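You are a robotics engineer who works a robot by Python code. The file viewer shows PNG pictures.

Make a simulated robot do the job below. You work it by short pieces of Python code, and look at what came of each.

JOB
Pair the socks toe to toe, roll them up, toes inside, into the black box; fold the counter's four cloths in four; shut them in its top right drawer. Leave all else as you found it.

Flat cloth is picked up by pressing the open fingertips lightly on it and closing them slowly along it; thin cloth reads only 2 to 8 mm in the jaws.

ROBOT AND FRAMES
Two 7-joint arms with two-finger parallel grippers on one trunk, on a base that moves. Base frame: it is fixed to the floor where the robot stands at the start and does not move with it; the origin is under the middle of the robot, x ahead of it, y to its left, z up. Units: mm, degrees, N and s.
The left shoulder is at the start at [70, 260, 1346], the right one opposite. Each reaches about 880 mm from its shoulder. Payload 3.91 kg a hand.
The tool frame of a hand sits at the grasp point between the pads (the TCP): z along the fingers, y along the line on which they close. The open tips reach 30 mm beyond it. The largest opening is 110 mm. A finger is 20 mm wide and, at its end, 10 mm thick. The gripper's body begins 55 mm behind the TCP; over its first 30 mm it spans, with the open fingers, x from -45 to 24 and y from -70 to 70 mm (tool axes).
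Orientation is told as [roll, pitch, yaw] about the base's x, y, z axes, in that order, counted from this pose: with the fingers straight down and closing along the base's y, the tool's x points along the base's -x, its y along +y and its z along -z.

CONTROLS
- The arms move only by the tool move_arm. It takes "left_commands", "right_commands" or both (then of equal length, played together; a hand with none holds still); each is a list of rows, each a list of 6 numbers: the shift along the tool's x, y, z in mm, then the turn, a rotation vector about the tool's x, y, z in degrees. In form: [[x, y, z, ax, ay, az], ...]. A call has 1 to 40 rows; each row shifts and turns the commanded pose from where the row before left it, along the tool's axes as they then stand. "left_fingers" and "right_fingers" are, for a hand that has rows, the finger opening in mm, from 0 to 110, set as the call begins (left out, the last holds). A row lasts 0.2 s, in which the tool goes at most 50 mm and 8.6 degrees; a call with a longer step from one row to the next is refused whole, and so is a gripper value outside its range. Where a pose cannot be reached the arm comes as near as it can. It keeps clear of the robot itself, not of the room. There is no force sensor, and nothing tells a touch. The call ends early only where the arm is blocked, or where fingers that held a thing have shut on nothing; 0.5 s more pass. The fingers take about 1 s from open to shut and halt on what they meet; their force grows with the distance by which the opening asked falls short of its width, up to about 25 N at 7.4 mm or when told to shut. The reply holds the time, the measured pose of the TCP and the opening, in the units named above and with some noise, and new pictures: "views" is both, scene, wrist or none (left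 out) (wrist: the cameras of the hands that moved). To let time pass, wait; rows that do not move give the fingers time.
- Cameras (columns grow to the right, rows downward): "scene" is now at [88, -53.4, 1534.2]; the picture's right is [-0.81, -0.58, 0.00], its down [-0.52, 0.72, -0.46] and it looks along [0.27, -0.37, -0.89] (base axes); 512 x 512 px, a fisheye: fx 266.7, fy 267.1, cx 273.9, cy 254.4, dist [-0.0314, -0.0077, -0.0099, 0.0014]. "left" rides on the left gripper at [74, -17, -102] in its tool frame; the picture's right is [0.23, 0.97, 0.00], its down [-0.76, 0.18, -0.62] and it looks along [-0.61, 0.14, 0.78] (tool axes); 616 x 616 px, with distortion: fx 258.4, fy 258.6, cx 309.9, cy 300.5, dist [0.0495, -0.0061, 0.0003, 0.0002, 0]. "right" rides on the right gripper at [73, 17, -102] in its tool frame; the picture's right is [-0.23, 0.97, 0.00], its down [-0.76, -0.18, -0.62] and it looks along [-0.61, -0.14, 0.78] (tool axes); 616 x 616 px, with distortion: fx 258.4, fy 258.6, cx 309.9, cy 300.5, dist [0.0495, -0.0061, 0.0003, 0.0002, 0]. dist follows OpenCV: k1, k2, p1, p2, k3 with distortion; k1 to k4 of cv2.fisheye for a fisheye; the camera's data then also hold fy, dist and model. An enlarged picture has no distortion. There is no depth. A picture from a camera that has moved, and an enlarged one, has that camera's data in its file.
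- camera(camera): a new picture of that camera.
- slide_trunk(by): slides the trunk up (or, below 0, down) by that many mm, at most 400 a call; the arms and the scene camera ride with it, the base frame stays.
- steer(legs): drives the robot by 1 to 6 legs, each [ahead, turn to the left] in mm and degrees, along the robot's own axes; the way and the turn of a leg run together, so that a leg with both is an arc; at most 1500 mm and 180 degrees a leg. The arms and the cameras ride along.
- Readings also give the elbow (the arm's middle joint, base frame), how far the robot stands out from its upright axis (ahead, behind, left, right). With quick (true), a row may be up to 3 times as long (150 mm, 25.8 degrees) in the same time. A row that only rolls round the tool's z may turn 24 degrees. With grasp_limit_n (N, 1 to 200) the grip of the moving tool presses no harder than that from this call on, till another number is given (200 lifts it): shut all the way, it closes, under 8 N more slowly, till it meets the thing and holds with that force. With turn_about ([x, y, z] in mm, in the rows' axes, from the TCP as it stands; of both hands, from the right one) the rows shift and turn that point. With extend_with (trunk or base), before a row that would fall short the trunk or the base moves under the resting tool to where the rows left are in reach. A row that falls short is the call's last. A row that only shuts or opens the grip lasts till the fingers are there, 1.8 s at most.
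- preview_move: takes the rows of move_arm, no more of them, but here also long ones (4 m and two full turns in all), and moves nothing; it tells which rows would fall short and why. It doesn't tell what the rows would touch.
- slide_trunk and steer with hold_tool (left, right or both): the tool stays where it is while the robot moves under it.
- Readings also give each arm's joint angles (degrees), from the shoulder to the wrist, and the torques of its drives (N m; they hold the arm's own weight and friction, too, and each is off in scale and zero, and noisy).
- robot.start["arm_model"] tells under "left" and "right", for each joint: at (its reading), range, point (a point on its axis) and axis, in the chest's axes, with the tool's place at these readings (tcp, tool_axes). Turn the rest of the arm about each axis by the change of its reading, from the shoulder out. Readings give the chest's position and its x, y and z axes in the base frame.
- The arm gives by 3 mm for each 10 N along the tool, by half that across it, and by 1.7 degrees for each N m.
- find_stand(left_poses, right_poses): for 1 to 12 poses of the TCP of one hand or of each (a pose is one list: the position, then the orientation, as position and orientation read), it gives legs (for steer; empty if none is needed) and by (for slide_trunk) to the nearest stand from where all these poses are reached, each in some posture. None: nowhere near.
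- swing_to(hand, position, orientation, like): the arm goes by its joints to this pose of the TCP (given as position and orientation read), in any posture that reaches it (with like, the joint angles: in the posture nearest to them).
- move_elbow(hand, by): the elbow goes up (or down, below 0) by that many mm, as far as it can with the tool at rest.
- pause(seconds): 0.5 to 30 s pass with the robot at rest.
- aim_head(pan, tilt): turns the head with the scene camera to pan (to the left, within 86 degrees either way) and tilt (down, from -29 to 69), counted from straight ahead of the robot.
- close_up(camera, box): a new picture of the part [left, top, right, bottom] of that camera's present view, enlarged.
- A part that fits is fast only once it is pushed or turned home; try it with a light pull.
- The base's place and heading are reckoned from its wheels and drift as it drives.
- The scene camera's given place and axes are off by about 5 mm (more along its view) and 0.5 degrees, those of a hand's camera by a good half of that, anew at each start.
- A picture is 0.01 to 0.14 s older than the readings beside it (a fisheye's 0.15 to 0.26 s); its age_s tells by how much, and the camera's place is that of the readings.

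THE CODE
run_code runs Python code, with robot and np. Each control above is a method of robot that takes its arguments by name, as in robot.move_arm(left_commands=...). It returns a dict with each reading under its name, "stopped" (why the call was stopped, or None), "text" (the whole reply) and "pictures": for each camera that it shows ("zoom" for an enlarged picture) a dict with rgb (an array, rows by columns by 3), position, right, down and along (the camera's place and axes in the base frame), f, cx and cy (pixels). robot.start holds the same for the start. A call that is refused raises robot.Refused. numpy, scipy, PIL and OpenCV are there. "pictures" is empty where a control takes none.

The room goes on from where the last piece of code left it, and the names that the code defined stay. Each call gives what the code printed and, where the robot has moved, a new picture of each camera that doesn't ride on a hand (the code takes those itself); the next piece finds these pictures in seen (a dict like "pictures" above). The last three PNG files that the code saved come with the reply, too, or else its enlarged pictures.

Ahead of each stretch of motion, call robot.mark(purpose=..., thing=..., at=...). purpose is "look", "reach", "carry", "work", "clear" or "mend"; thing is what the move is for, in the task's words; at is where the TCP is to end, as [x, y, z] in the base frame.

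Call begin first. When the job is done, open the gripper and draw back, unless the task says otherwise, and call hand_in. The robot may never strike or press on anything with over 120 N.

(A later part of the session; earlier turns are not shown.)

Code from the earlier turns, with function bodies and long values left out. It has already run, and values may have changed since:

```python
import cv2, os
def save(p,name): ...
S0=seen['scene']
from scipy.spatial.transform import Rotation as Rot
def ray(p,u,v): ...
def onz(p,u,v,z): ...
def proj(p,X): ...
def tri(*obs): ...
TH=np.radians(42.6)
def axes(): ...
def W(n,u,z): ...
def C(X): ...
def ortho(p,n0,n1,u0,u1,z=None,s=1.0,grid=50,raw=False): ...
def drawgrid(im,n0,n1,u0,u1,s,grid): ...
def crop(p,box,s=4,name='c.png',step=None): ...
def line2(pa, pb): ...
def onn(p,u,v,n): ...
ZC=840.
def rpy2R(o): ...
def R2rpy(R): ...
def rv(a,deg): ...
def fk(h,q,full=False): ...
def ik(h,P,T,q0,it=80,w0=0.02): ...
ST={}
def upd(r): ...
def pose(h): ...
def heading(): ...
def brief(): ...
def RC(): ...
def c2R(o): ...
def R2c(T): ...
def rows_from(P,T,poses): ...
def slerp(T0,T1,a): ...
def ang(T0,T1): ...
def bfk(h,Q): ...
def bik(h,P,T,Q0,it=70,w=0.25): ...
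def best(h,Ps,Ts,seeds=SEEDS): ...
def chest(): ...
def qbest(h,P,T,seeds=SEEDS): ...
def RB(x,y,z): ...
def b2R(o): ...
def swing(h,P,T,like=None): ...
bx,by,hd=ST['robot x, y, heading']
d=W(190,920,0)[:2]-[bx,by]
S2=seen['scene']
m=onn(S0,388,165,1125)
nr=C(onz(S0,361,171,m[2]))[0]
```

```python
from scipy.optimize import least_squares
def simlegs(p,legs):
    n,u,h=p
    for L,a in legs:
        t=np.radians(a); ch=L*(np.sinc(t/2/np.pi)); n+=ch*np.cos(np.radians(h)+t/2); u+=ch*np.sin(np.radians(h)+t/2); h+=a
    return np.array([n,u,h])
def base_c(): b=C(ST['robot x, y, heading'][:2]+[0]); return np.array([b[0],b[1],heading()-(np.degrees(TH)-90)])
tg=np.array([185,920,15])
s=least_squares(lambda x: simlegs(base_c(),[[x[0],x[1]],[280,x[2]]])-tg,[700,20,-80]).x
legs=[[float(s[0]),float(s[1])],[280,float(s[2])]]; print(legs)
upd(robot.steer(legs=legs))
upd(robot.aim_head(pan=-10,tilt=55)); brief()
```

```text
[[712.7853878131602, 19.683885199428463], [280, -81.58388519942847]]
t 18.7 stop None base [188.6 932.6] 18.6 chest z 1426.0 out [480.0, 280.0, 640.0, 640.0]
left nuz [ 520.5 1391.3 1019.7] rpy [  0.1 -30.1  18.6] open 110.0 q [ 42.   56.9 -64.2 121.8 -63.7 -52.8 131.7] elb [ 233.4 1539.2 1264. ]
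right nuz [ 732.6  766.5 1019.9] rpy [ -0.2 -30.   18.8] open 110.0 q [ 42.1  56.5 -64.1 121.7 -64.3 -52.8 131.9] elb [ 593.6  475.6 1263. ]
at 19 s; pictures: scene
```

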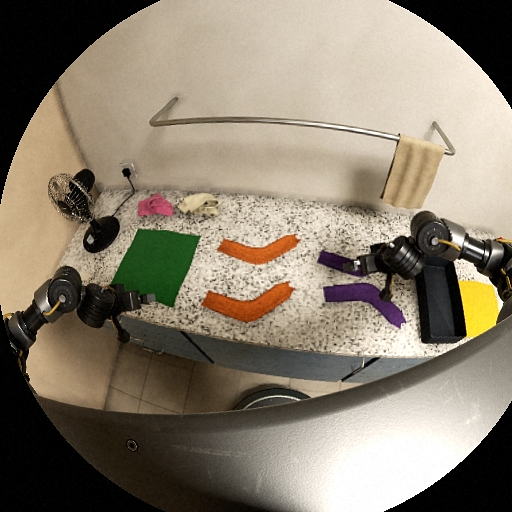

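```python
S3=seen['scene']
save(ortho(S3,400,1250,200,2100,s=0.8,grid=100),'o.png')
L3=robot.camera(camera='left')['pictures']['left']; R3=robot.camera(camera='right')['pictures']['right']
save(np.hstack([L3['rgb'],R3['rgb']]),'lr.png')
Z3=robot.close_up(camera='scene',box=[190,215,310,335])['pictures']['zoom']
save(cv2.resize(Z3['rgb'],None,fx=2,fy=2,interpolation=cv2.INTER_CUBIC),'z.png')
```

```text
at 19 s; pictures: o.png, lr.png, z.png
```

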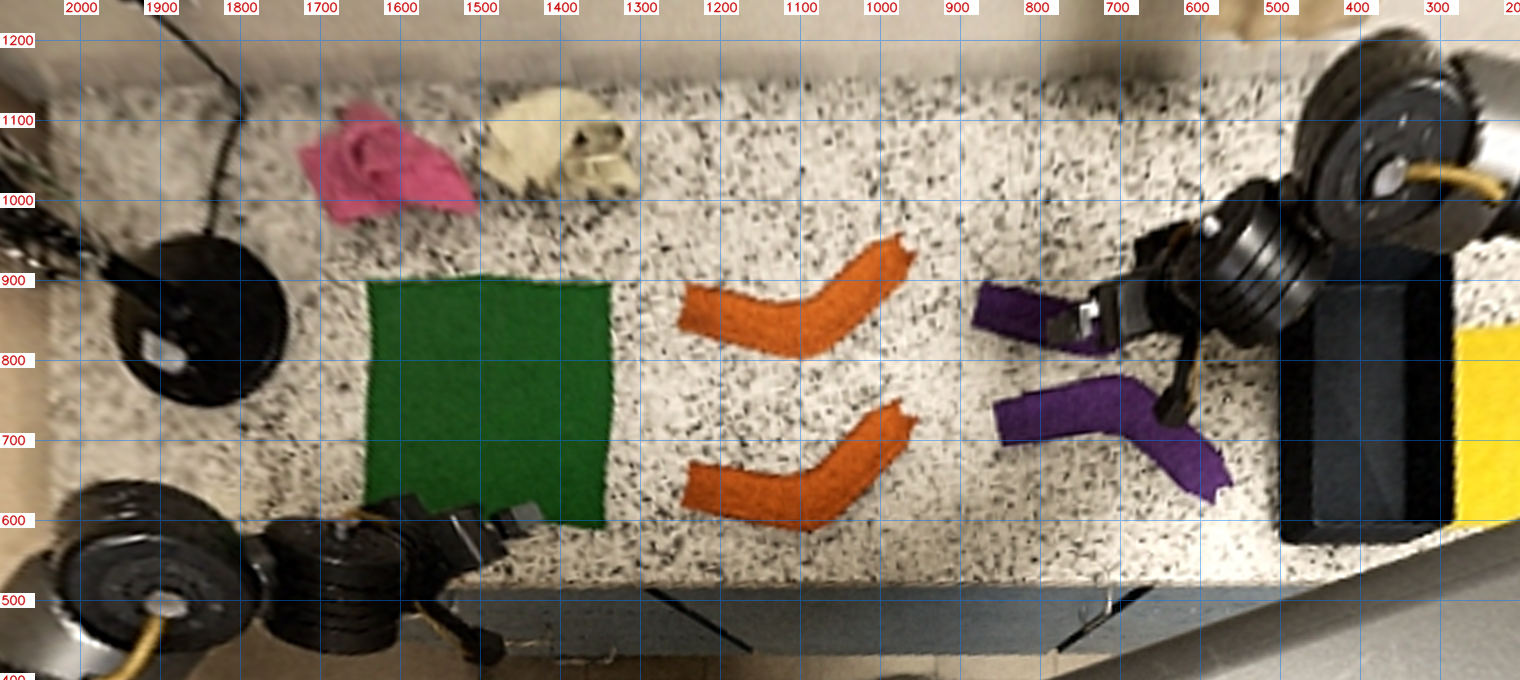

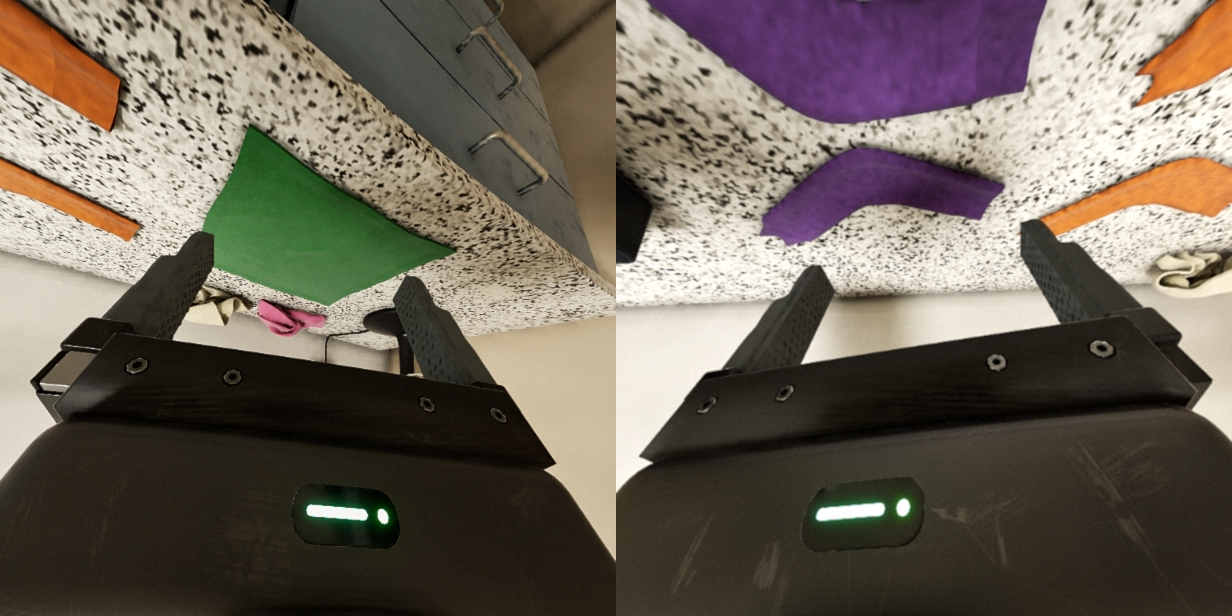

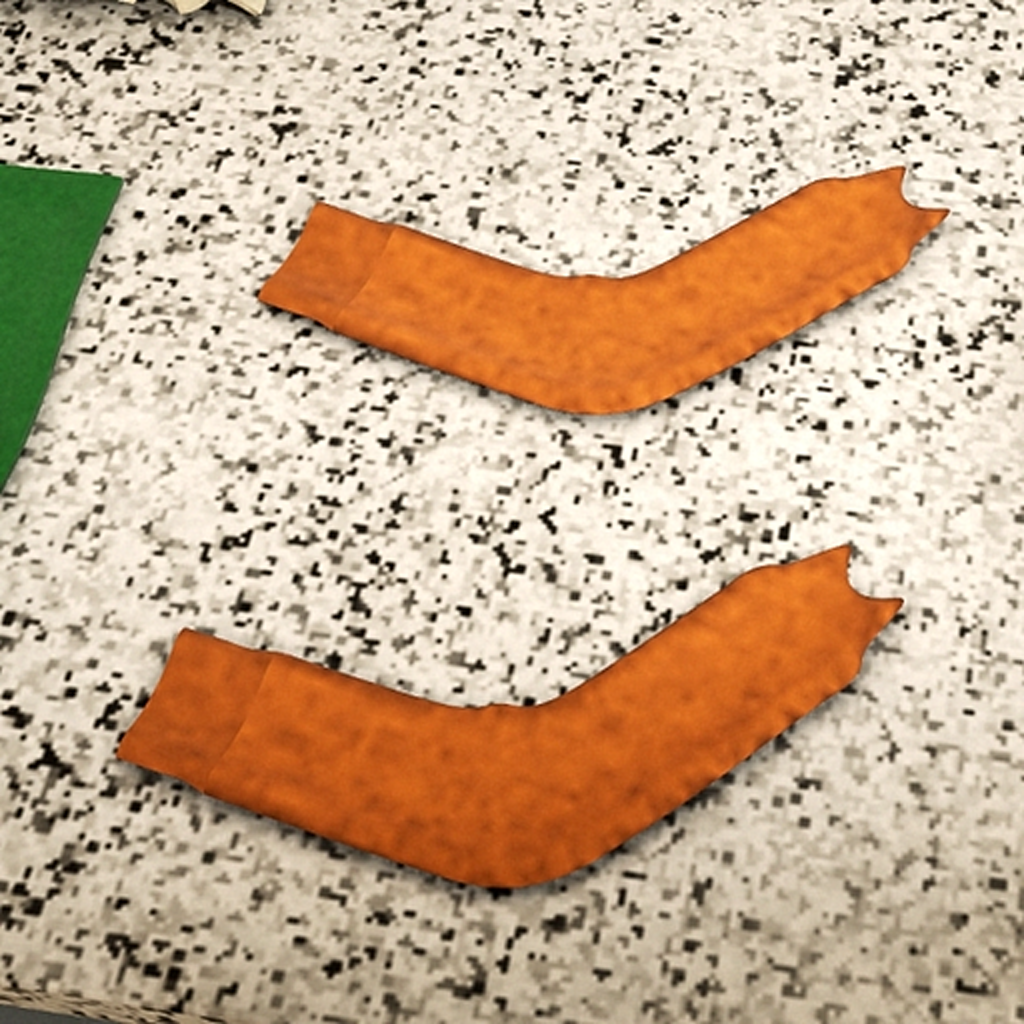

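```python
def zoom(cam,box): return robot.close_up(camera=cam,box=[int(b) for b in box])['pictures']['zoom']
def zoomat(p,cam,n0,n1,u0,u1,z=None):
    z=ZC if z is None else z
    q=proj(p,np.array([W(n,u,z) for n in np.linspace(n0,n1,3) for u in np.linspace(u0,u1,3)]))
    lo=np.nanmin(q,0);hi=np.nanmax(q,0);c=(lo+hi)/2;hw=(hi-lo).max()/2+2; S=p['rgb'].shape[0]
    hw=min(hw,S/2); c=np.clip(c,hw,S-hw)
    return zoom(cam,[c[0]-hw,c[1]-hw,c[0]+hw,c[1]+hw])
def gray(im): return cv2.cvtColor(im,cv2.COLOR_RGB2GRAY).astype(np.float32)
def match(pa,pb,n,u,z,hw=35,sr=30):
    a=cv2.GaussianBlur(gray(ortho(pa,n-hw,n+hw,u-hw,u+hw,z,1,raw=True)),(0,0),1.5)
    b=cv2.GaussianBlur(gray(ortho(pb,n-hw-sr,n+hw+sr,u-hw-sr,u+hw+sr,z,1,raw=True)),(0,0),1.5)
    m=cv2.matchTemplate(b,a,cv2.TM_CCOEFF_NORMED); _,mx,_,(x,y)=cv2.minMaxLoc(m)
    dx=dy=0
    if 0<x<m.shape[1]-1 and 0<y<m.shape[0]-1:
        dx=.5*(m[y,x-1]-m[y,x+1])/(m[y,x-1]-2*m[y,x]+m[y,x+1]); dy=.5*(m[y-1,x]-m[y+1,x])/(m[y-1,x]-2*m[y,x]+m[y+1,x])
    n2=n-(y+dy-sr);u2=u-(x+dx-sr)
    X,e=tri((pa,*proj(pa,W(n,u,z))),(pb,*proj(pb,W(n2,u2,z))))
    return round(mx,2),np.array([n2-n,u2-u]),C(X),e
ZA=zoomat(S3,'scene',520,900,1150,1450); ZB=zoomat(S3,'scene',600,1000,650,1000)
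for n,u in [(570,1290),(570,1220),(650,1295),(730,1280),(740,1200),(560,1380)]: print('L',n,u,match(L3,ZA,n,u,840))
for n,u in [(800,880),(780,900),(820,930),(880,920),(800,640),(920,760)]: print('R',n,u,match(R3,ZB,n,u,840))
print('LR',tri((L3,131,239),(Z3,316/2,203/2)), )
for n,u in [(740,1130),(760,1100),(780,1150)]: print('LR',match(L3,R3,n,u,840))
```

```text
L 570 1290 (0.44, array([-30,  12]), array([ 538.6, 1293.4,  872.8]), [9.0, 9.0])
L 570 1220 (0.43, array([-30, -13]), array([ 555.4, 1215.6,  837.1]), [15.2, 15.2])
L 650 1295 (0.97, array([-11.3,  -6.6], dtype=float32), array([ 642.7, 1292.4,  841.1]), [5.5, 5.5])
L 730 1280 (0.96, array([-12. ,  -5.8], dtype=float32), array([ 720.9, 1277.8,  842.1]), [5.0, 5.0])
L 740 1200 (0.98, array([-11. ,  -5.2], dtype=float32), array([ 733.3, 1198.6,  840. ]), [5.0, 5.0])
L 560 1380 (0.95, array([-11.5,  -8.2], dtype=float32), array([ 552.2, 1375.3,  843.3]), [6.0, 6.0])
R 800 880 (1.0, array([ 3.9, -4.8], dtype=float32), array([797.4, 876.4, 846.6]), [2.1, 2.1])
R 780 900 (0.97, array([ 3.5, -4.7], dtype=float32), array([777.6, 896.1, 846.4]), [1.7, 1.7])
R 820 930 (0.96, array([ 3.6, -3.9], dtype=float32), array([818.5, 926.8, 844.5]), [1.9, 1.9])
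R 880 920 (0.75, array([ 4.4, -4.1], dtype=float32), array([878.8, 917.2, 844. ]), [2.4, 2.4])
R 800 640 (0.52, array([  7.1, -10.2], dtype=float32), array([837.6, 613.9, 792.1]), [3.9, 3.9])
R 920 760 (0.95, array([ 7.6, -6. ], dtype=float32), array([924.1, 757.4, 840.2]), [3.8, 3.8])
LR (array([1515.6,  183.4,  848.6]), [3.6, 3.6])
LR (0.0, array([-4, 30]), array([ 728.7, 1138.5,  850.4]), [2.0, 2.0])
LR (0.1, array([  0.1, -19.8], dtype=float32), array([ 767. , 1093.7,  832.7]), [2.2, 2.2])
LR (0.0, array([-30,  30]), array([ 748. , 1163.5,  853.8]), [5.7, 5.7])
at 19 s; pictures: 024_zoom.png, 025_zoom.png
```

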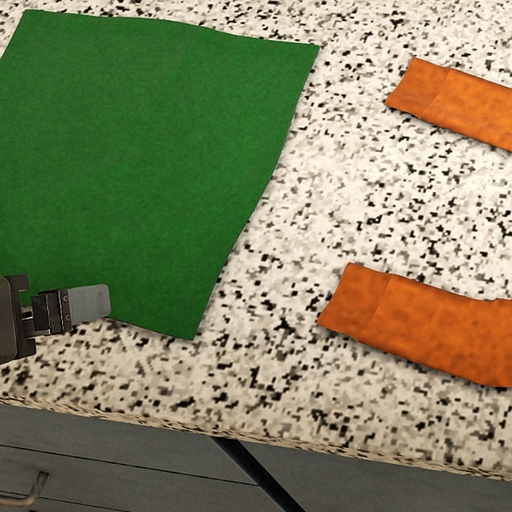

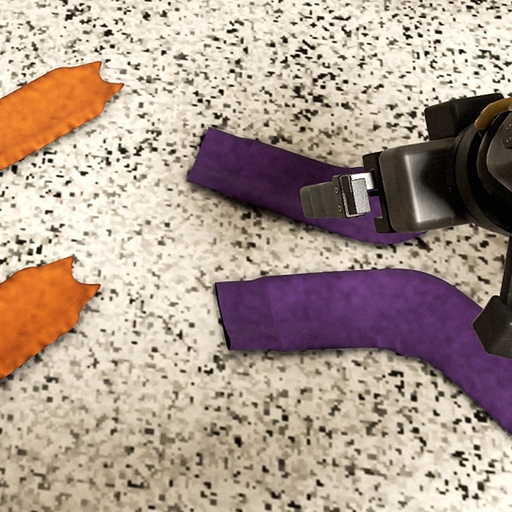

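```python
ZC=843.
CMD={h:pose(h) for h in('left','right')}
def sync(*hs):
    for h in hs or ('left','right'): CMD[h]=pose(h)
def PW(n,u,z,o): return (W(n,u,z),c2R(o))
def spline_path(start,wps,nrows=None,v=38,w=7.0,ease=True,rnd=0.0):
    pts=[start]+list(wps)
    cost=[max(np.linalg.norm(b[0]-a[0])/v,ang(a[1],b[1])/w,1e-6) for a,b in zip(pts,pts[1:])]
    cum=np.r_[0,np.cumsum(cost)]
    n=nrows or max(1,int(np.ceil(cum[-1]*(1.15 if ease else 1))))
    out=[]
    for k in range(1,n+1):
        a=k/n
        if ease: a=a-0.25*np.sin(2*np.pi*a)/(2*np.pi)
        s=a*cum[-1]; i=min(np.searchsorted(cum,s-1e-9)-1,len(cost)-1); i=max(i,0); f=(s-cum[i])/cost[i]
        out.append((pts[i][0]*(1-f)+pts[i+1][0]*f,slerp(pts[i][1],pts[i+1][1],f)))
    return out
def plan(L=None,R=None,**k):
    w={'left':L,'right':R}; w={h:([x] if isinstance(x,tuple) else x) for h,x in w.items() if x is not None}
    n=k.pop('nrows',None) or max(len(spline_path(CMD[h],x,**k)) for h,x in w.items())
    return {h:spline_path(CMD[h],x,nrows=n,**k) for h,x in w.items()}
def prev(pl,show=True):
    a={h+'_commands':rows_from(*CMD[h],p) for h,p in pl.items()}
    pv=robot.preview_move(**a)
    if show: print(len(list(pl.values())[0]),'rows:',pv['text'])
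    return pv
def okprev(pv): return all(str(v).strip().lower().startswith(('no','none')) or not v for k,v in pv.items() if 'short' in k)
PICS={}
def run(pl,lf=None,rf=None,check=True,views=None,**kw):
    if check:
        pv=prev(pl,False)
        if not okprev(pv): raise RuntimeError(pv['text'])
    a={h+'_commands':rows_from(*CMD[h],p) for h,p in pl.items()}
    if lf is not None: a['left_fingers']=float(lf)
    if rf is not None: a['right_fingers']=float(rf)
    if views: a['views']=views
    r=upd(robot.move_arm(**a,**kw))
    for h,p in pl.items():
        CMD[h]=p[-1]; P,T=pose(h); e=C(P-CMD[h][0]); ea=ang(T,CMD[h][1])
        print(' ',h,'at',C(P),'err',e,round(ea,1),'open',ST[h+'_opening'],'q',np.array(ST[h+'_joint angles']).round().astype(int))
    if r['stopped']: print('STOPPED',r['stopped']); sync(*pl.keys()); raise RuntimeError('stopped')
    return r
def go(L=None,R=None,lf=None,rf=None,check=True,views=None,kw={},**k): return run(plan(L,R,**k),lf,rf,check,views,**kw)
def mark(p,t,P): robot.mark(purpose=p,thing=t,at=[float(x) for x in (P[0] if isinstance(P,tuple) else P)])
def tip(n,u,h,o):
    # TCP pose whose fingertips' midpoint is over (n,u), lowest corner h above the counter
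    T=c2R(o); P=W(n,u,ZC+h)-T[:,2]*30+np.array([0,0,10*abs(T[2,0])]); return (P,T)
gl=tip(859,1212,70,[0,-32,-10]); gr=tip(917,998,70,[0,-28,40])
pv=prev(plan(gl,gr)); print(pv)
for h,g in(('left',tip(859,1212,0,[0,-32,-10])),('right',tip(917,998,0,[0,-28,40]))): print(qbest(h,*g))
```

```text
12 rows: every row is in reach
{'stopped': None, 'text': 'every row is in reach', 'every row is in reach': '', 'pictures': {}}
(array([ 49.7, -12.6,   1.4,  10.4,  -2.8, -30.6, -20.2]), np.float64(8.410925577416615))
(array([ 47.5,   8.6, -46.9,  33.2, -32.7, -30. ,  45.5]), np.float64(31.1650672520123))
at 19 s; pictures: scene
```

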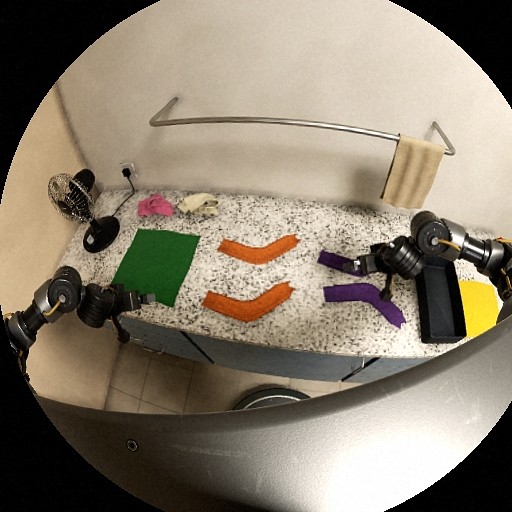

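```python
mark("reach","far orange sock",tip(859,1212,0,[0,-32,-10]))
upd(robot.slide_trunk(by=-60)); sync()
r=go(gl,gr,lf=45,rf=45,views='both')
L4,R4,S4=[r['pictures'][k] for k in('left','right','scene')]
save(np.hstack([L4['rgb'],R4['rgb']]),'lr.png'); brief()
```

```text
left at [ 842.2 1214.7  943.8] err [-1.1 -0.1  0.1] 0.2 open 44.8 q [ 62   9 -71  53 -46 -30  80]
  right at [905.8 988.4 944.3] err [-0.4 -0.5  0.1] 0.3 open 45.2 q [ 61  21 -68  62 -53 -31  86]
t 23.1 stop None base [188.6 932.6] 18.6 chest z 1366.2 out [740.0, 280.0, 370.0, 450.0]
left nuz [ 842.2 1214.7  943.8] rpy [  0.2 -32.1 -10. ] open 44.8 q [ 62.    9.  -70.9  52.8 -45.8 -29.8  79.6] elb [ 485.4 1337.4 1198. ]
right nuz [905.8 988.4 944.3] rpy [ -0.3 -27.9  40.1] open 45.2 q [ 61.1  21.  -68.   61.5 -53.4 -31.   86.4] elb [ 682.3  708.  1201. ]
at 23 s; pictures: scene, lr.png
```

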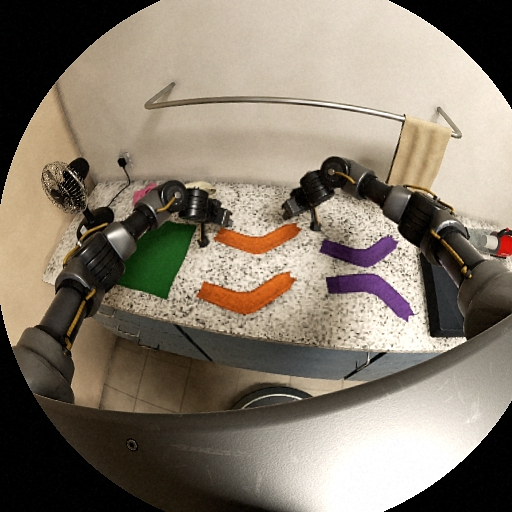

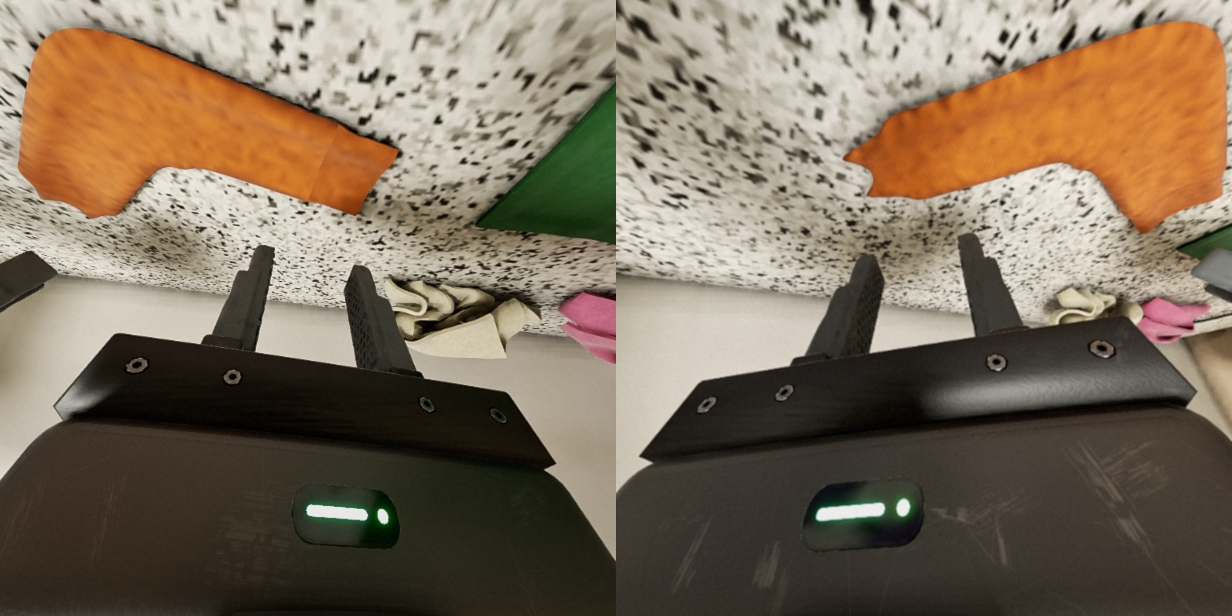

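```python
Z4=zoomat(S4,'scene',540,1000,900,1350)
def valid_mask(cam,p,X):
    q=proj(p,X); S=p['rgb'].shape[0]
    ok=np.all(np.isfinite(q))and q.min()>3 and q.max()<S-3
    return ok
def matches(ca,pa,cb,pb,n0,n1,u0,u1,step=30,hw=22,sr=24,thr=0.8,z=None):
    z=ZC if z is None else z
    m=hw+sr; A=ortho(pa,n0-m,n1+m,u0-m,u1+m,z,1,raw=True);B=ortho(pb,n0-m,n1+m,u0-m,u1+m,z,1,raw=True)
    sa=A.max(2).astype(int)-A.min(2); 
    a=cv2.GaussianBlur(gray(A),(0,0),1.5); b=cv2.GaussianBlur(gray(B),(0,0),1.5)
    a=a-cv2.GaussianBlur(a,(0,0),8); b=b-cv2.GaussianBlur(b,(0,0),8)
    out=[]
    for n in np.arange(n0,n1,step):
        for u in np.arange(u0,u1,step):
            y=int(n1+m-n);x=int(u1+m-u)
            t=a[y-hw:y+hw,x-hw:x+hw]; s=b[y-m:y+m,x-m:x+m]
            if t.shape!=(2*hw,2*hw) or s.shape!=(2*m,2*m): continue
            P=A[y-hw:y+hw,x-hw:x+hw]
            if (sa[y-hw:y+hw,x-hw:x+hw]>55).mean()>.02 or P.mean()<110 or t.std()<8 or (P.max(2)==0).any(): continue
            M=cv2.matchTemplate(s,t,cv2.TM_CCOEFF_NORMED); _,mx,_,(X,Y)=cv2.minMaxLoc(M)
            if mx<thr or not(0<X<2*sr and 0<Y<2*sr): continue
            dx=.5*(M[Y,X-1]-M[Y,X+1])/(M[Y,X-1]-2*M[Y,X]+M[Y,X+1]); dy=.5*(M[Y-1,X]-M[Y+1,X])/(M[Y-1,X]-2*M[Y,X]+M[Y+1,X])
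            out.append((obs(ca,pa,W(n,u,z)),obs(cb,pb,W(n-(Y+dy-sr),u-(X+dx-sr),z))))
    return out
CI={'left':0,'right':1,'scene':2}
def obs(c,p,X):
    A=np.c_[p['right'],p['down'],p['along']]; d=A.T@(X-p['position']); d/=np.linalg.norm(d)
    p0=p.get('raw',p)
    return (CI[c],np.array(p0['position'],float),np.c_[p0['right'],p0['down'],p0['along']],d)
def hit(x,ob):
    c=np.array([o[0] for o in ob]);O=np.array([o[1] for o in ob]);A=np.array([o[2] for o in ob]);d=np.array([o[3] for o in ob])
    return c,O,A,d
def inter(x,h):
    c,O,A,d=h; par=x[:18].reshape(3,6)
    Rr=Rot.from_rotvec(np.radians(par[:,3:])).as_matrix()
    o=O+np.einsum('bij,bj->bi',A,par[c,:3]); w=np.einsum('bij,bj->bi',A@Rr[c],d)
    return (o+w*((x[18]-o[:,2])/w[:,2])[:,None])[:,:2], np.abs(w[:,2])
def calib(MS,extra=None):
    ha=hit(0,[m[0] for m in MS]);hb=hit(0,[m[1] for m in MS])
    sg=np.r_[[3,3,3,.3,.3,.3]*2,[5,5,8,.5,.5,.5]]
    def res(x):
        a,wa=inter(x,ha);b,wb=inter(x,hb)
        r=np.r_[((a-b)*np.minimum(wa,wb)[:,None]/1.0).ravel()*min(1,np.sqrt(100/len(MS))),x[:18]/sg]
        return r if extra is None else np.r_[r,extra(x)]
    s=least_squares(res,np.r_[np.zeros(18),ZC],loss='soft_l1')
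    a,_=inter(s.x,ha);b,_=inter(s.x,hb)
    cov=np.linalg.inv(s.jac.T@s.jac)
    with np.printoptions(precision=2): print(s.x[:18].reshape(3,6),'z',s.x[18],'+-',np.sqrt(cov[18,18]),'median err',np.median(np.linalg.norm(a-b,axis=1)),len(MS))
    return s.x
MS=[]
for a in [('left',L3,'scene',ZA),('right',R3,'scene',ZB),('left',L4,'scene',Z4),('right',R4,'scene',Z4),('left',L4,'right',R4),('left',L4,'left',L3),('right',R4,'right',R3),('left',L4,'scene',ZA),('right',R4,'scene',ZB)]:
    m=matches(*a,540,1100,600,1450); print(a[0],a[2],len(m)); MS+=m
XC=calib(MS)
```

```text
left scene 45
right scene 66
left scene 24
right scene 17
left right 55
left left 26
right right 61
left scene 37
right scene 24
[[-3.02 -5.84 -4.78 -0.16  0.15  0.05]
 [ 5.81  0.74 -1.28 -0.07 -0.08 -0.12]
 [-7.66 -3.37 13.91 -0.33  0.11  0.48]] z 843.3748749554456 +- 3.2199432539104 median err 0.8974936395160167 355
at 23 s; pictures: 032_zoom.png
```

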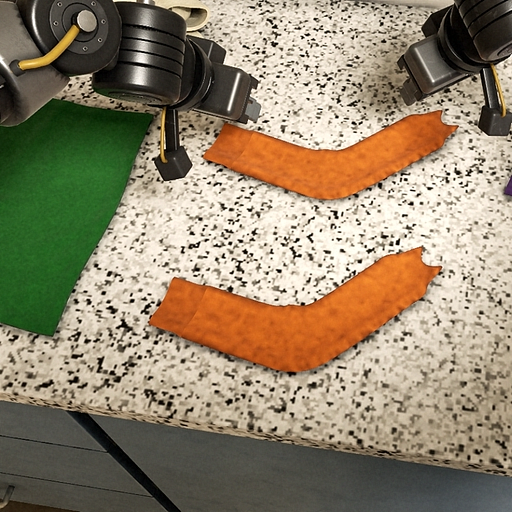

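```python
def fix(c,p,x=None):
    x=XC if x is None else x
    p0=p.get('raw',p); par=x[:18].reshape(3,6)[CI[c]]
    A=np.c_[p0['right'],p0['down'],p0['along']]; q=dict(p0); q['raw']=p0
    q['position']=np.array(p0['position'])+A@par[:3]; A2=A@Rot.from_rotvec(np.radians(par[3:])).as_matrix()
    q['right'],q['down'],q['along']=A2.T; return q
ims=[]
ZF={}
for h,box in(('left',[240,200,390,350]),('right',[230,190,380,340])):
    z=zoom(h,box); ZF[h]=z; P,T=pose(h); o=ST[h+'_opening']/2
    im=cv2.resize(z['rgb'],None,fx=1.5,fy=1.5,interpolation=cv2.INTER_CUBIC); im=np.clip(im*1.7,0,255).astype(np.uint8)
    for pp,col in((z,(255,0,0)),(fix(h,z),(0,255,0))):
        for s in(1,-1):
            pts=np.array([P+T@np.array(v) for v in [(10,s*o,30),(-10,s*o,30),(-10,s*(o+10),30),(10,s*(o+10),30),(10,s*o,30),(10,s*o,-20)]])
            q=(proj(pp,pts)+.5)*1.5-.5; cv2.polylines(im,[np.round(q).astype(np.int32)],False,col,1,cv2.LINE_AA)
    ims.append(im)
save(np.hstack(ims),'f.png')
```

```text
at 23 s; pictures: f.png
```

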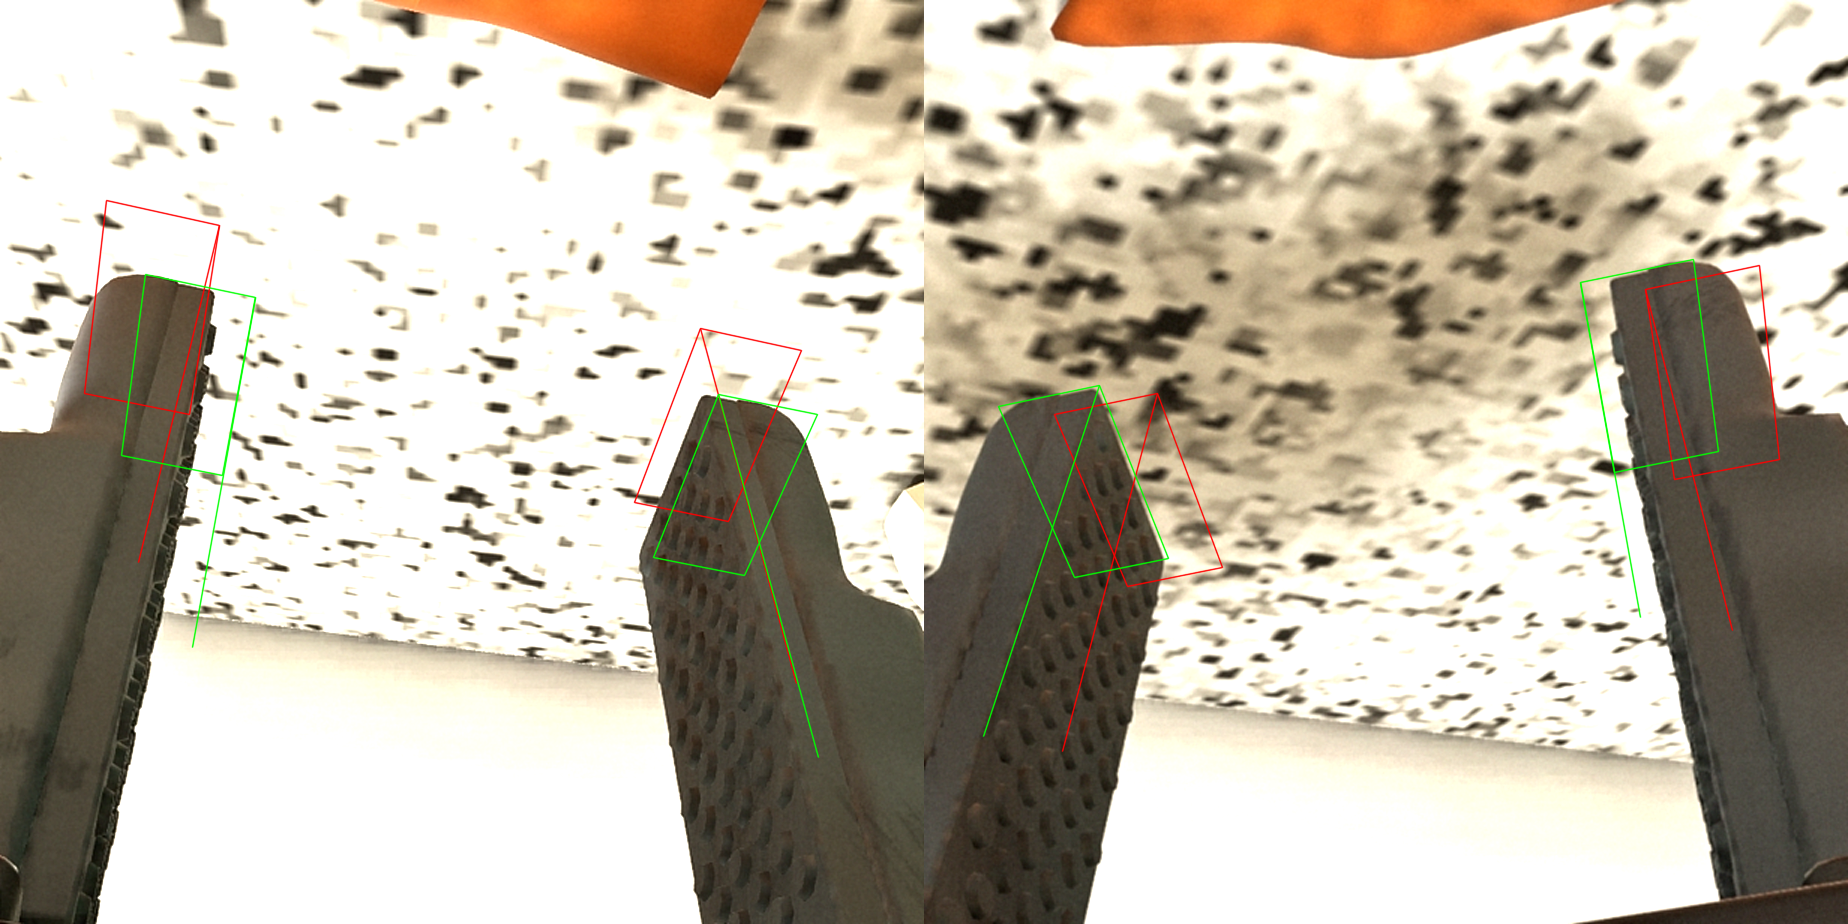

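```python
FT=[]
for h,pix in(('left',[(213,292),(703,396)]),('right',[(173,388),(687,280)])):
    P,T=pose(h); z=ZF[h]
    for (u,v),s in zip(pix,(-1,1)):
        o,d=ray(z,u/1.5-.17,v/1.5-.17); A=np.c_[z['right'],z['down'],z['along']]
        FT.append((CI[h],A.T@d,A.T@(P+T@np.array([10,s*(ST[h+'_opening']/2+0.7),30])-o)))
def extra(x):
    out=[]
    for c,d,X in FT:
        par=x[:18].reshape(3,6)[c]; w=Rot.from_rotvec(np.radians(par[3:])).as_matrix()@d; out+=list(np.cross(w,X-par[:3])/0.5)
    return np.array(out)
XC=calib(MS,extra); ZC=float(XC[18])
def zoom(cam,box): return fix(cam,robot.close_up(camera=cam,box=[int(b) for b in box])['pictures']['zoom'])
def cam(c): return fix(c,robot.camera(camera=c)['pictures'][c])
def top(n0,n1,u0,u1,z=None,s=2.5,name='o.png',c='scene',grid=50):
    p=cam(c); zz=zoomat(p,c,n0,n1,u0,u1,z); im=ortho(zz,n0,n1,u0,u1,z,s,grid)
    if name: save(im,name)
    return zz
Z=top(550,1000,900,1300,ZC+4,2.2)
save(np.vstack([ortho(fix('left',L4),780,1000,900,1300,ZC+4,2.2),ortho(fix('right',R4),780,1000,900,1300,ZC+4,2.2)]),'o2.png')
```

```text
[[-0.37 -6.15 -2.34 -0.08  0.12 -0.02]
 [ 4.27  0.38  1.46 -0.04  0.01 -0.12]
 [-7.7  -6.5  12.21 -0.46  0.08  0.42]] z 840.7316756421766 +- 0.6913667095476304 median err 0.9204499651801654 355
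at 23 s; pictures: o.png, o2.png
```

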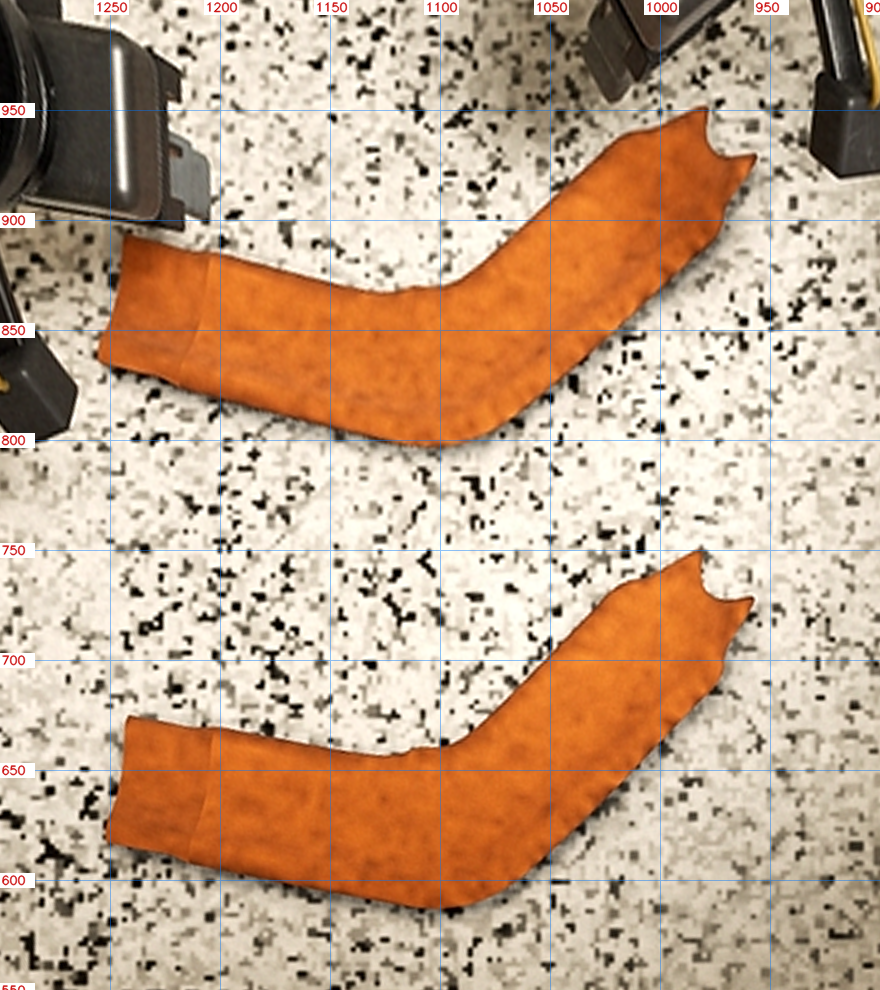

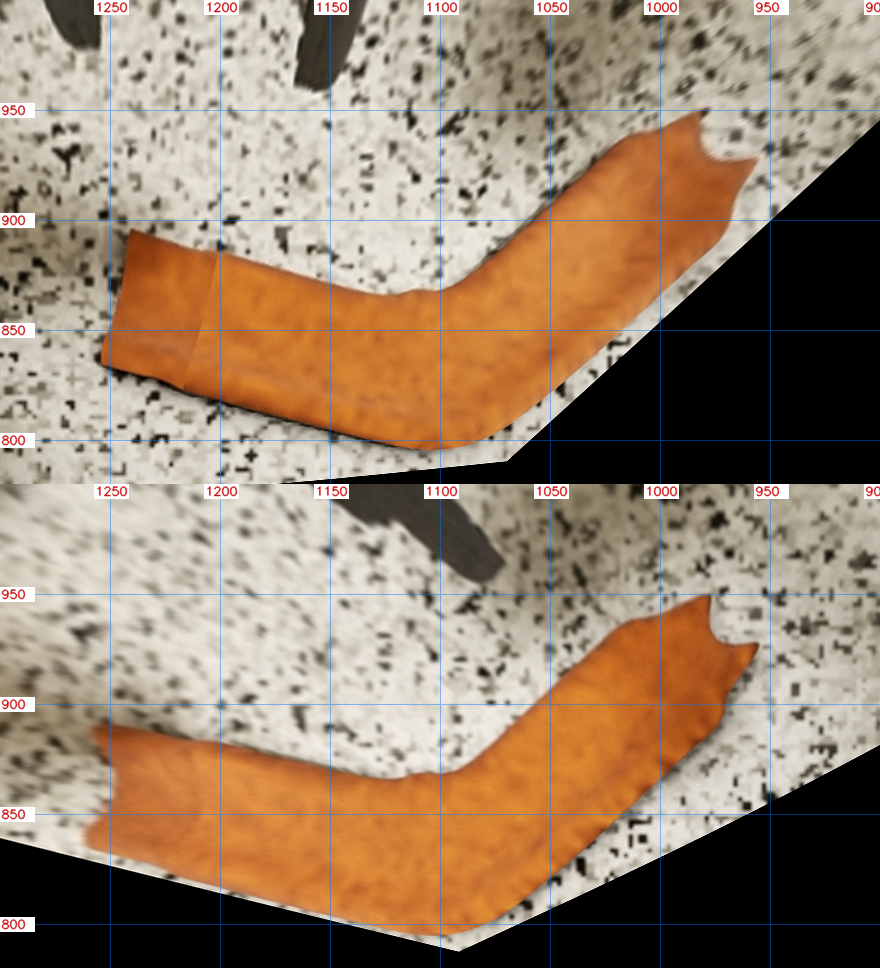

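```python
oL=[0,-30,-12]; oR=[0,-28,43]
def fw(o,d): a=np.radians(o[2]); return np.array([np.cos(a),np.sin(a)])*d
def cl(o,d): a=np.radians(o[2]); return np.array([-np.sin(a),np.cos(a)])*d
aL=np.array([857,1213.])+fw(oL,5); aR=np.array([909,999.])+fw(oR,5)
mark("reach","far orange sock",tip(*aL,2,oL))
r=go([tip(*aL,25,oL),tip(*aL,2,oL)],[tip(*aR,25,oR),tip(*aR,2,oR)],v=18,views='wrist')
def wr(r=None,name='lr.png'):
    ps=[(r['pictures'][c] if r and c in r['pictures'] else cam(c))['rgb'] for c in('left','right')]
    save(np.hstack([cv2.resize(p[60:400,110:500],None,fx=2,fy=2,interpolation=cv2.INTER_CUBIC)[::-1,::-1] for p in ps]),name)
wr(r); print(ST['left_joint torques'],ST['right_joint torques'])
```

```text
left at [ 846.7 1215.3  873.8] err [-0.5  0.3  0.1] 0.1 open 44.8 q [ 60   0 -74  30 -38 -18  67]
  right at [902.2 992.  873.6] err [-0.1 -0.8 -0.3] 0.3 open 45.2 q [ 57  17 -71  50 -43 -25  75]
[18.8, -2.99, 2.07, 2.8, 1.38, -0.17, 0.02] [21.74, 0.94, 4.87, 3.31, 0.87, -0.04, -0.03]
at 25 s; pictures: scene, lr.png
```

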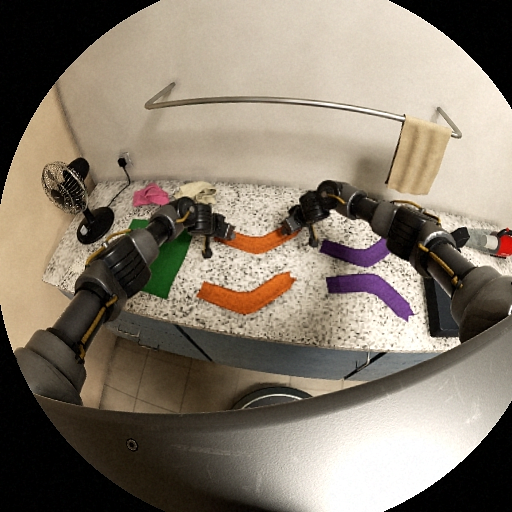

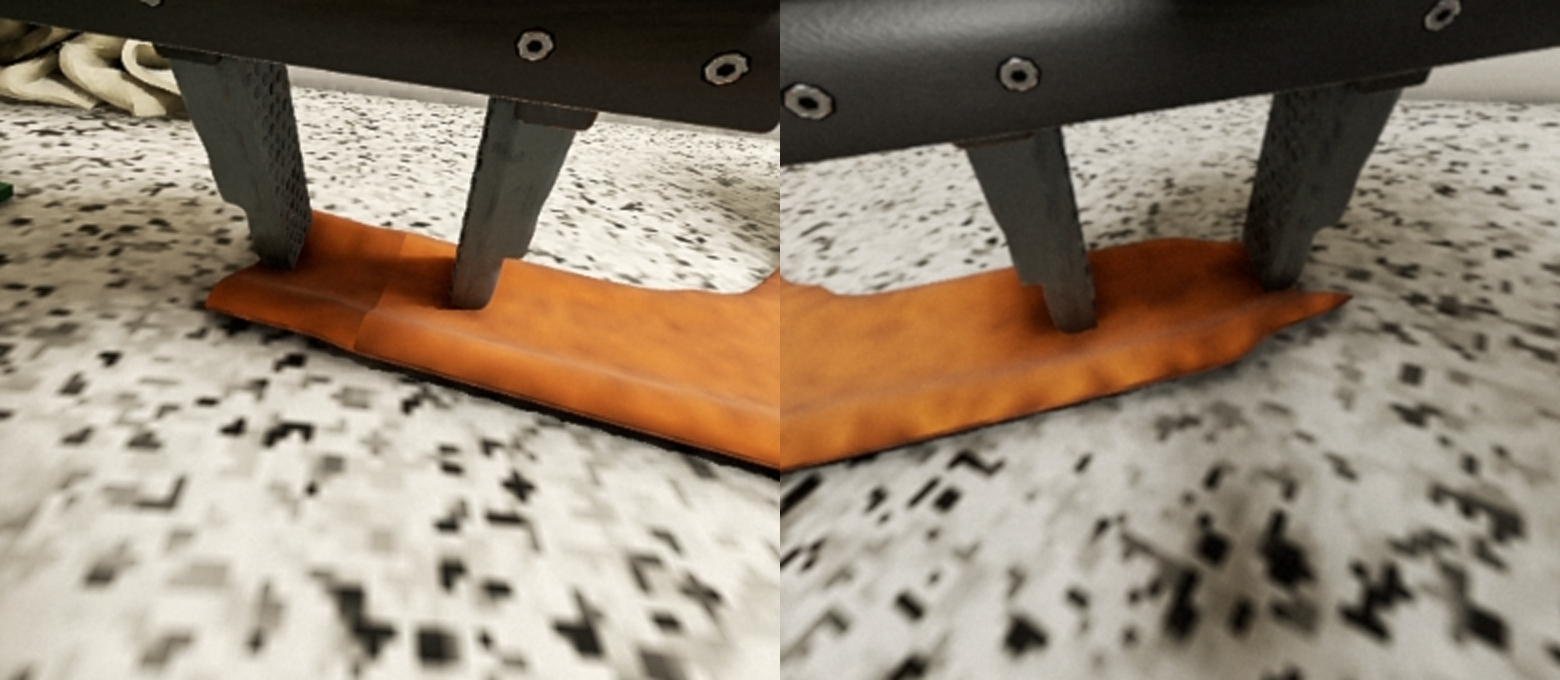

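```python
def tq(): return np.array(ST['left_joint torques']),np.array(ST['right_joint torques'])
t0=tq()
r=go(tip(*aL,0,oL),tip(*aR,0,oR),nrows=1)
with np.printoptions(precision=2): print(tq()[0]-t0[0],tq()[1]-t0[1])
bL=aL+cl(oL,-16); bR=aR+cl(oR,16)
r=go(tip(*bL,0,oL),tip(*bR,0,oR),lf=0,rf=0,nrows=6,ease=False,views='wrist',kw=dict(grasp_limit_n=7))
with np.printoptions(precision=2): print(tq()[0]-t0[0],tq()[1]-t0[1])
wr(r)
```

```text
left at [ 846.5 1215.1  873.2] err [-0.7 -0.   1.5] 0.1 open 44.8 q [ 60   0 -74  30 -38 -18  67]
  right at [902.2 992.  873.1] err [-0.1 -0.8  1.2] 0.2 open 45.2 q [ 57  17 -71  50 -43 -24  75]
[-2.2   0.48 -0.84 -0.08 -0.97  0.03  0.04] [-1.66  0.18 -0.55 -0.24 -0.33  0.05 -0.05]
  left at [ 842.6 1198.5  873.3] err [-1.3 -0.9  1.6] 0.3 open 3.6 q [ 59   1 -74  34 -38 -21  68]
  right at [ 891.4 1004.3  873.1] err [-0.  -0.2  1.2] 0.2 open 4.0 q [ 56  16 -71  52 -42 -27  76]
[-2.84  0.56 -0.13 -0.28 -0.76 -0.12 -0.01] [-1.34  0.06 -0.77 -1.08 -0.4  -0.16  0.  ]
at 28 s; pictures: scene, lr.png
```

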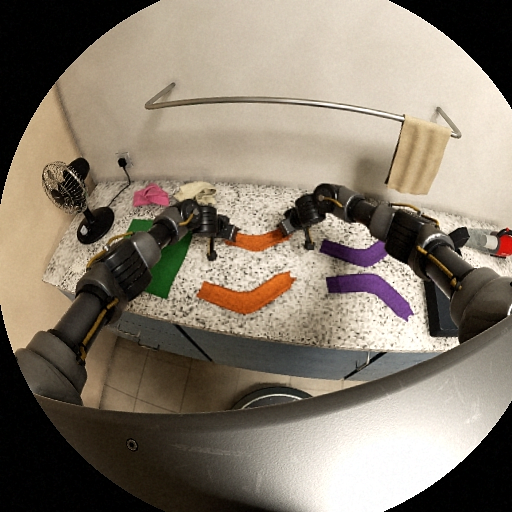

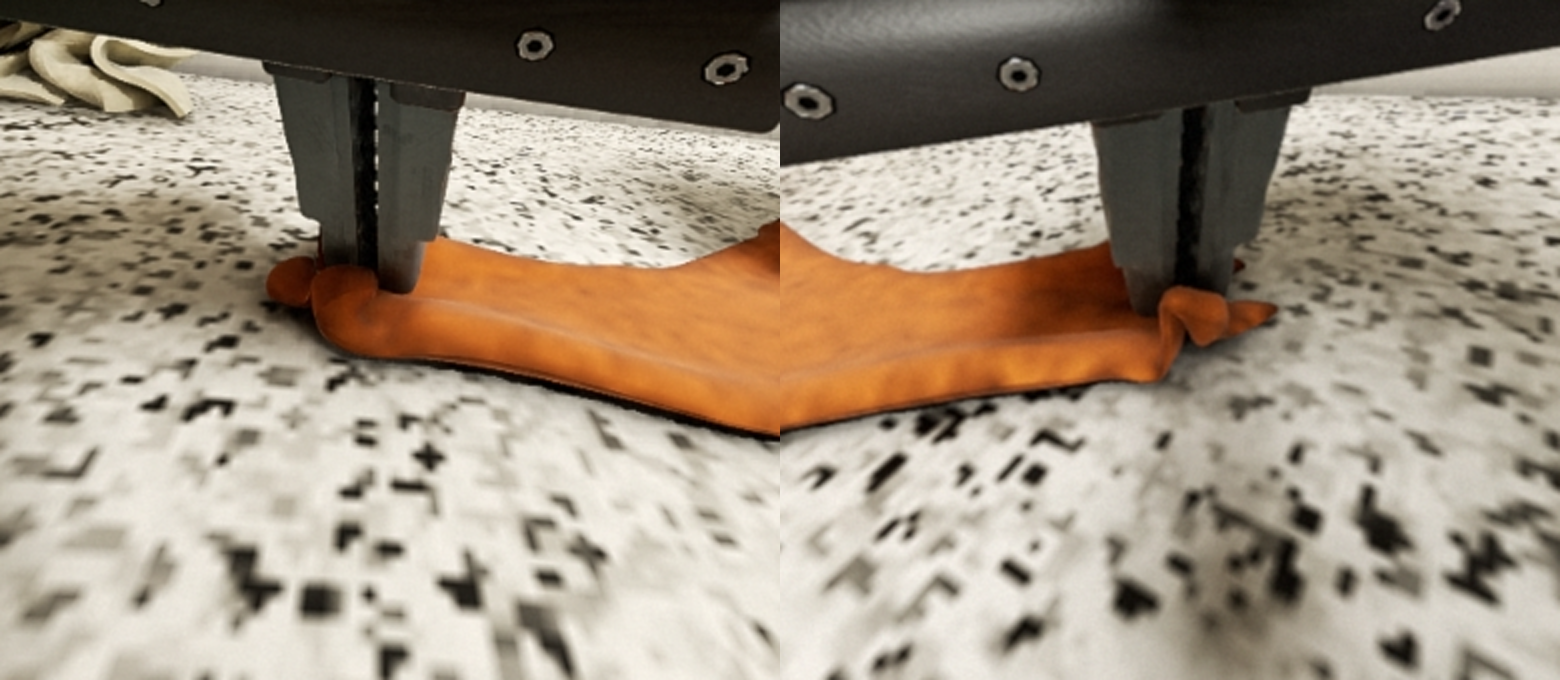

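```python
mark("carry","far orange sock",tip(640,1200,10,oL))
r=go(tip(*bL,70,oL),tip(*bR,70,oR),v=20,views='both',kw=dict(grasp_limit_n=15))
def wr2(r=None,name='lr.png',s=1.25):
    ps=[(r['pictures'][c] if r and c in r['pictures'] else cam(c))['rgb'] for c in('left','right')]
    save(np.hstack([cv2.resize(p[0:440],None,fx=s,fy=s,interpolation=cv2.INTER_CUBIC)[::-1,::-1] for p in ps]),name)
wr2(r)
def look(n0,n1,u0,u1,z=None,name='z.png',s=1.8):
    zz=zoomat(cam('scene'),'scene',n0,n1,u0,u1,z); save(cv2.resize(zz['rgb'],None,fx=s,fy=s,interpolation=cv2.INTER_CUBIC),name); return zz
Z=look(580,980,920,1280)
```

```text
left at [ 843.3 1199.3  941. ] err [-0.6 -0.2 -0.7] 0.3 open 3.6 q [ 64   6 -72  49 -48 -27  79]
  right at [ 891.6 1003.9  942. ] err [ 0.2 -0.6  0.1] 0.2 open 4.0 q [ 61  20 -69  63 -54 -31  86]
at 30 s; pictures: scene, lr.png, z.png
```

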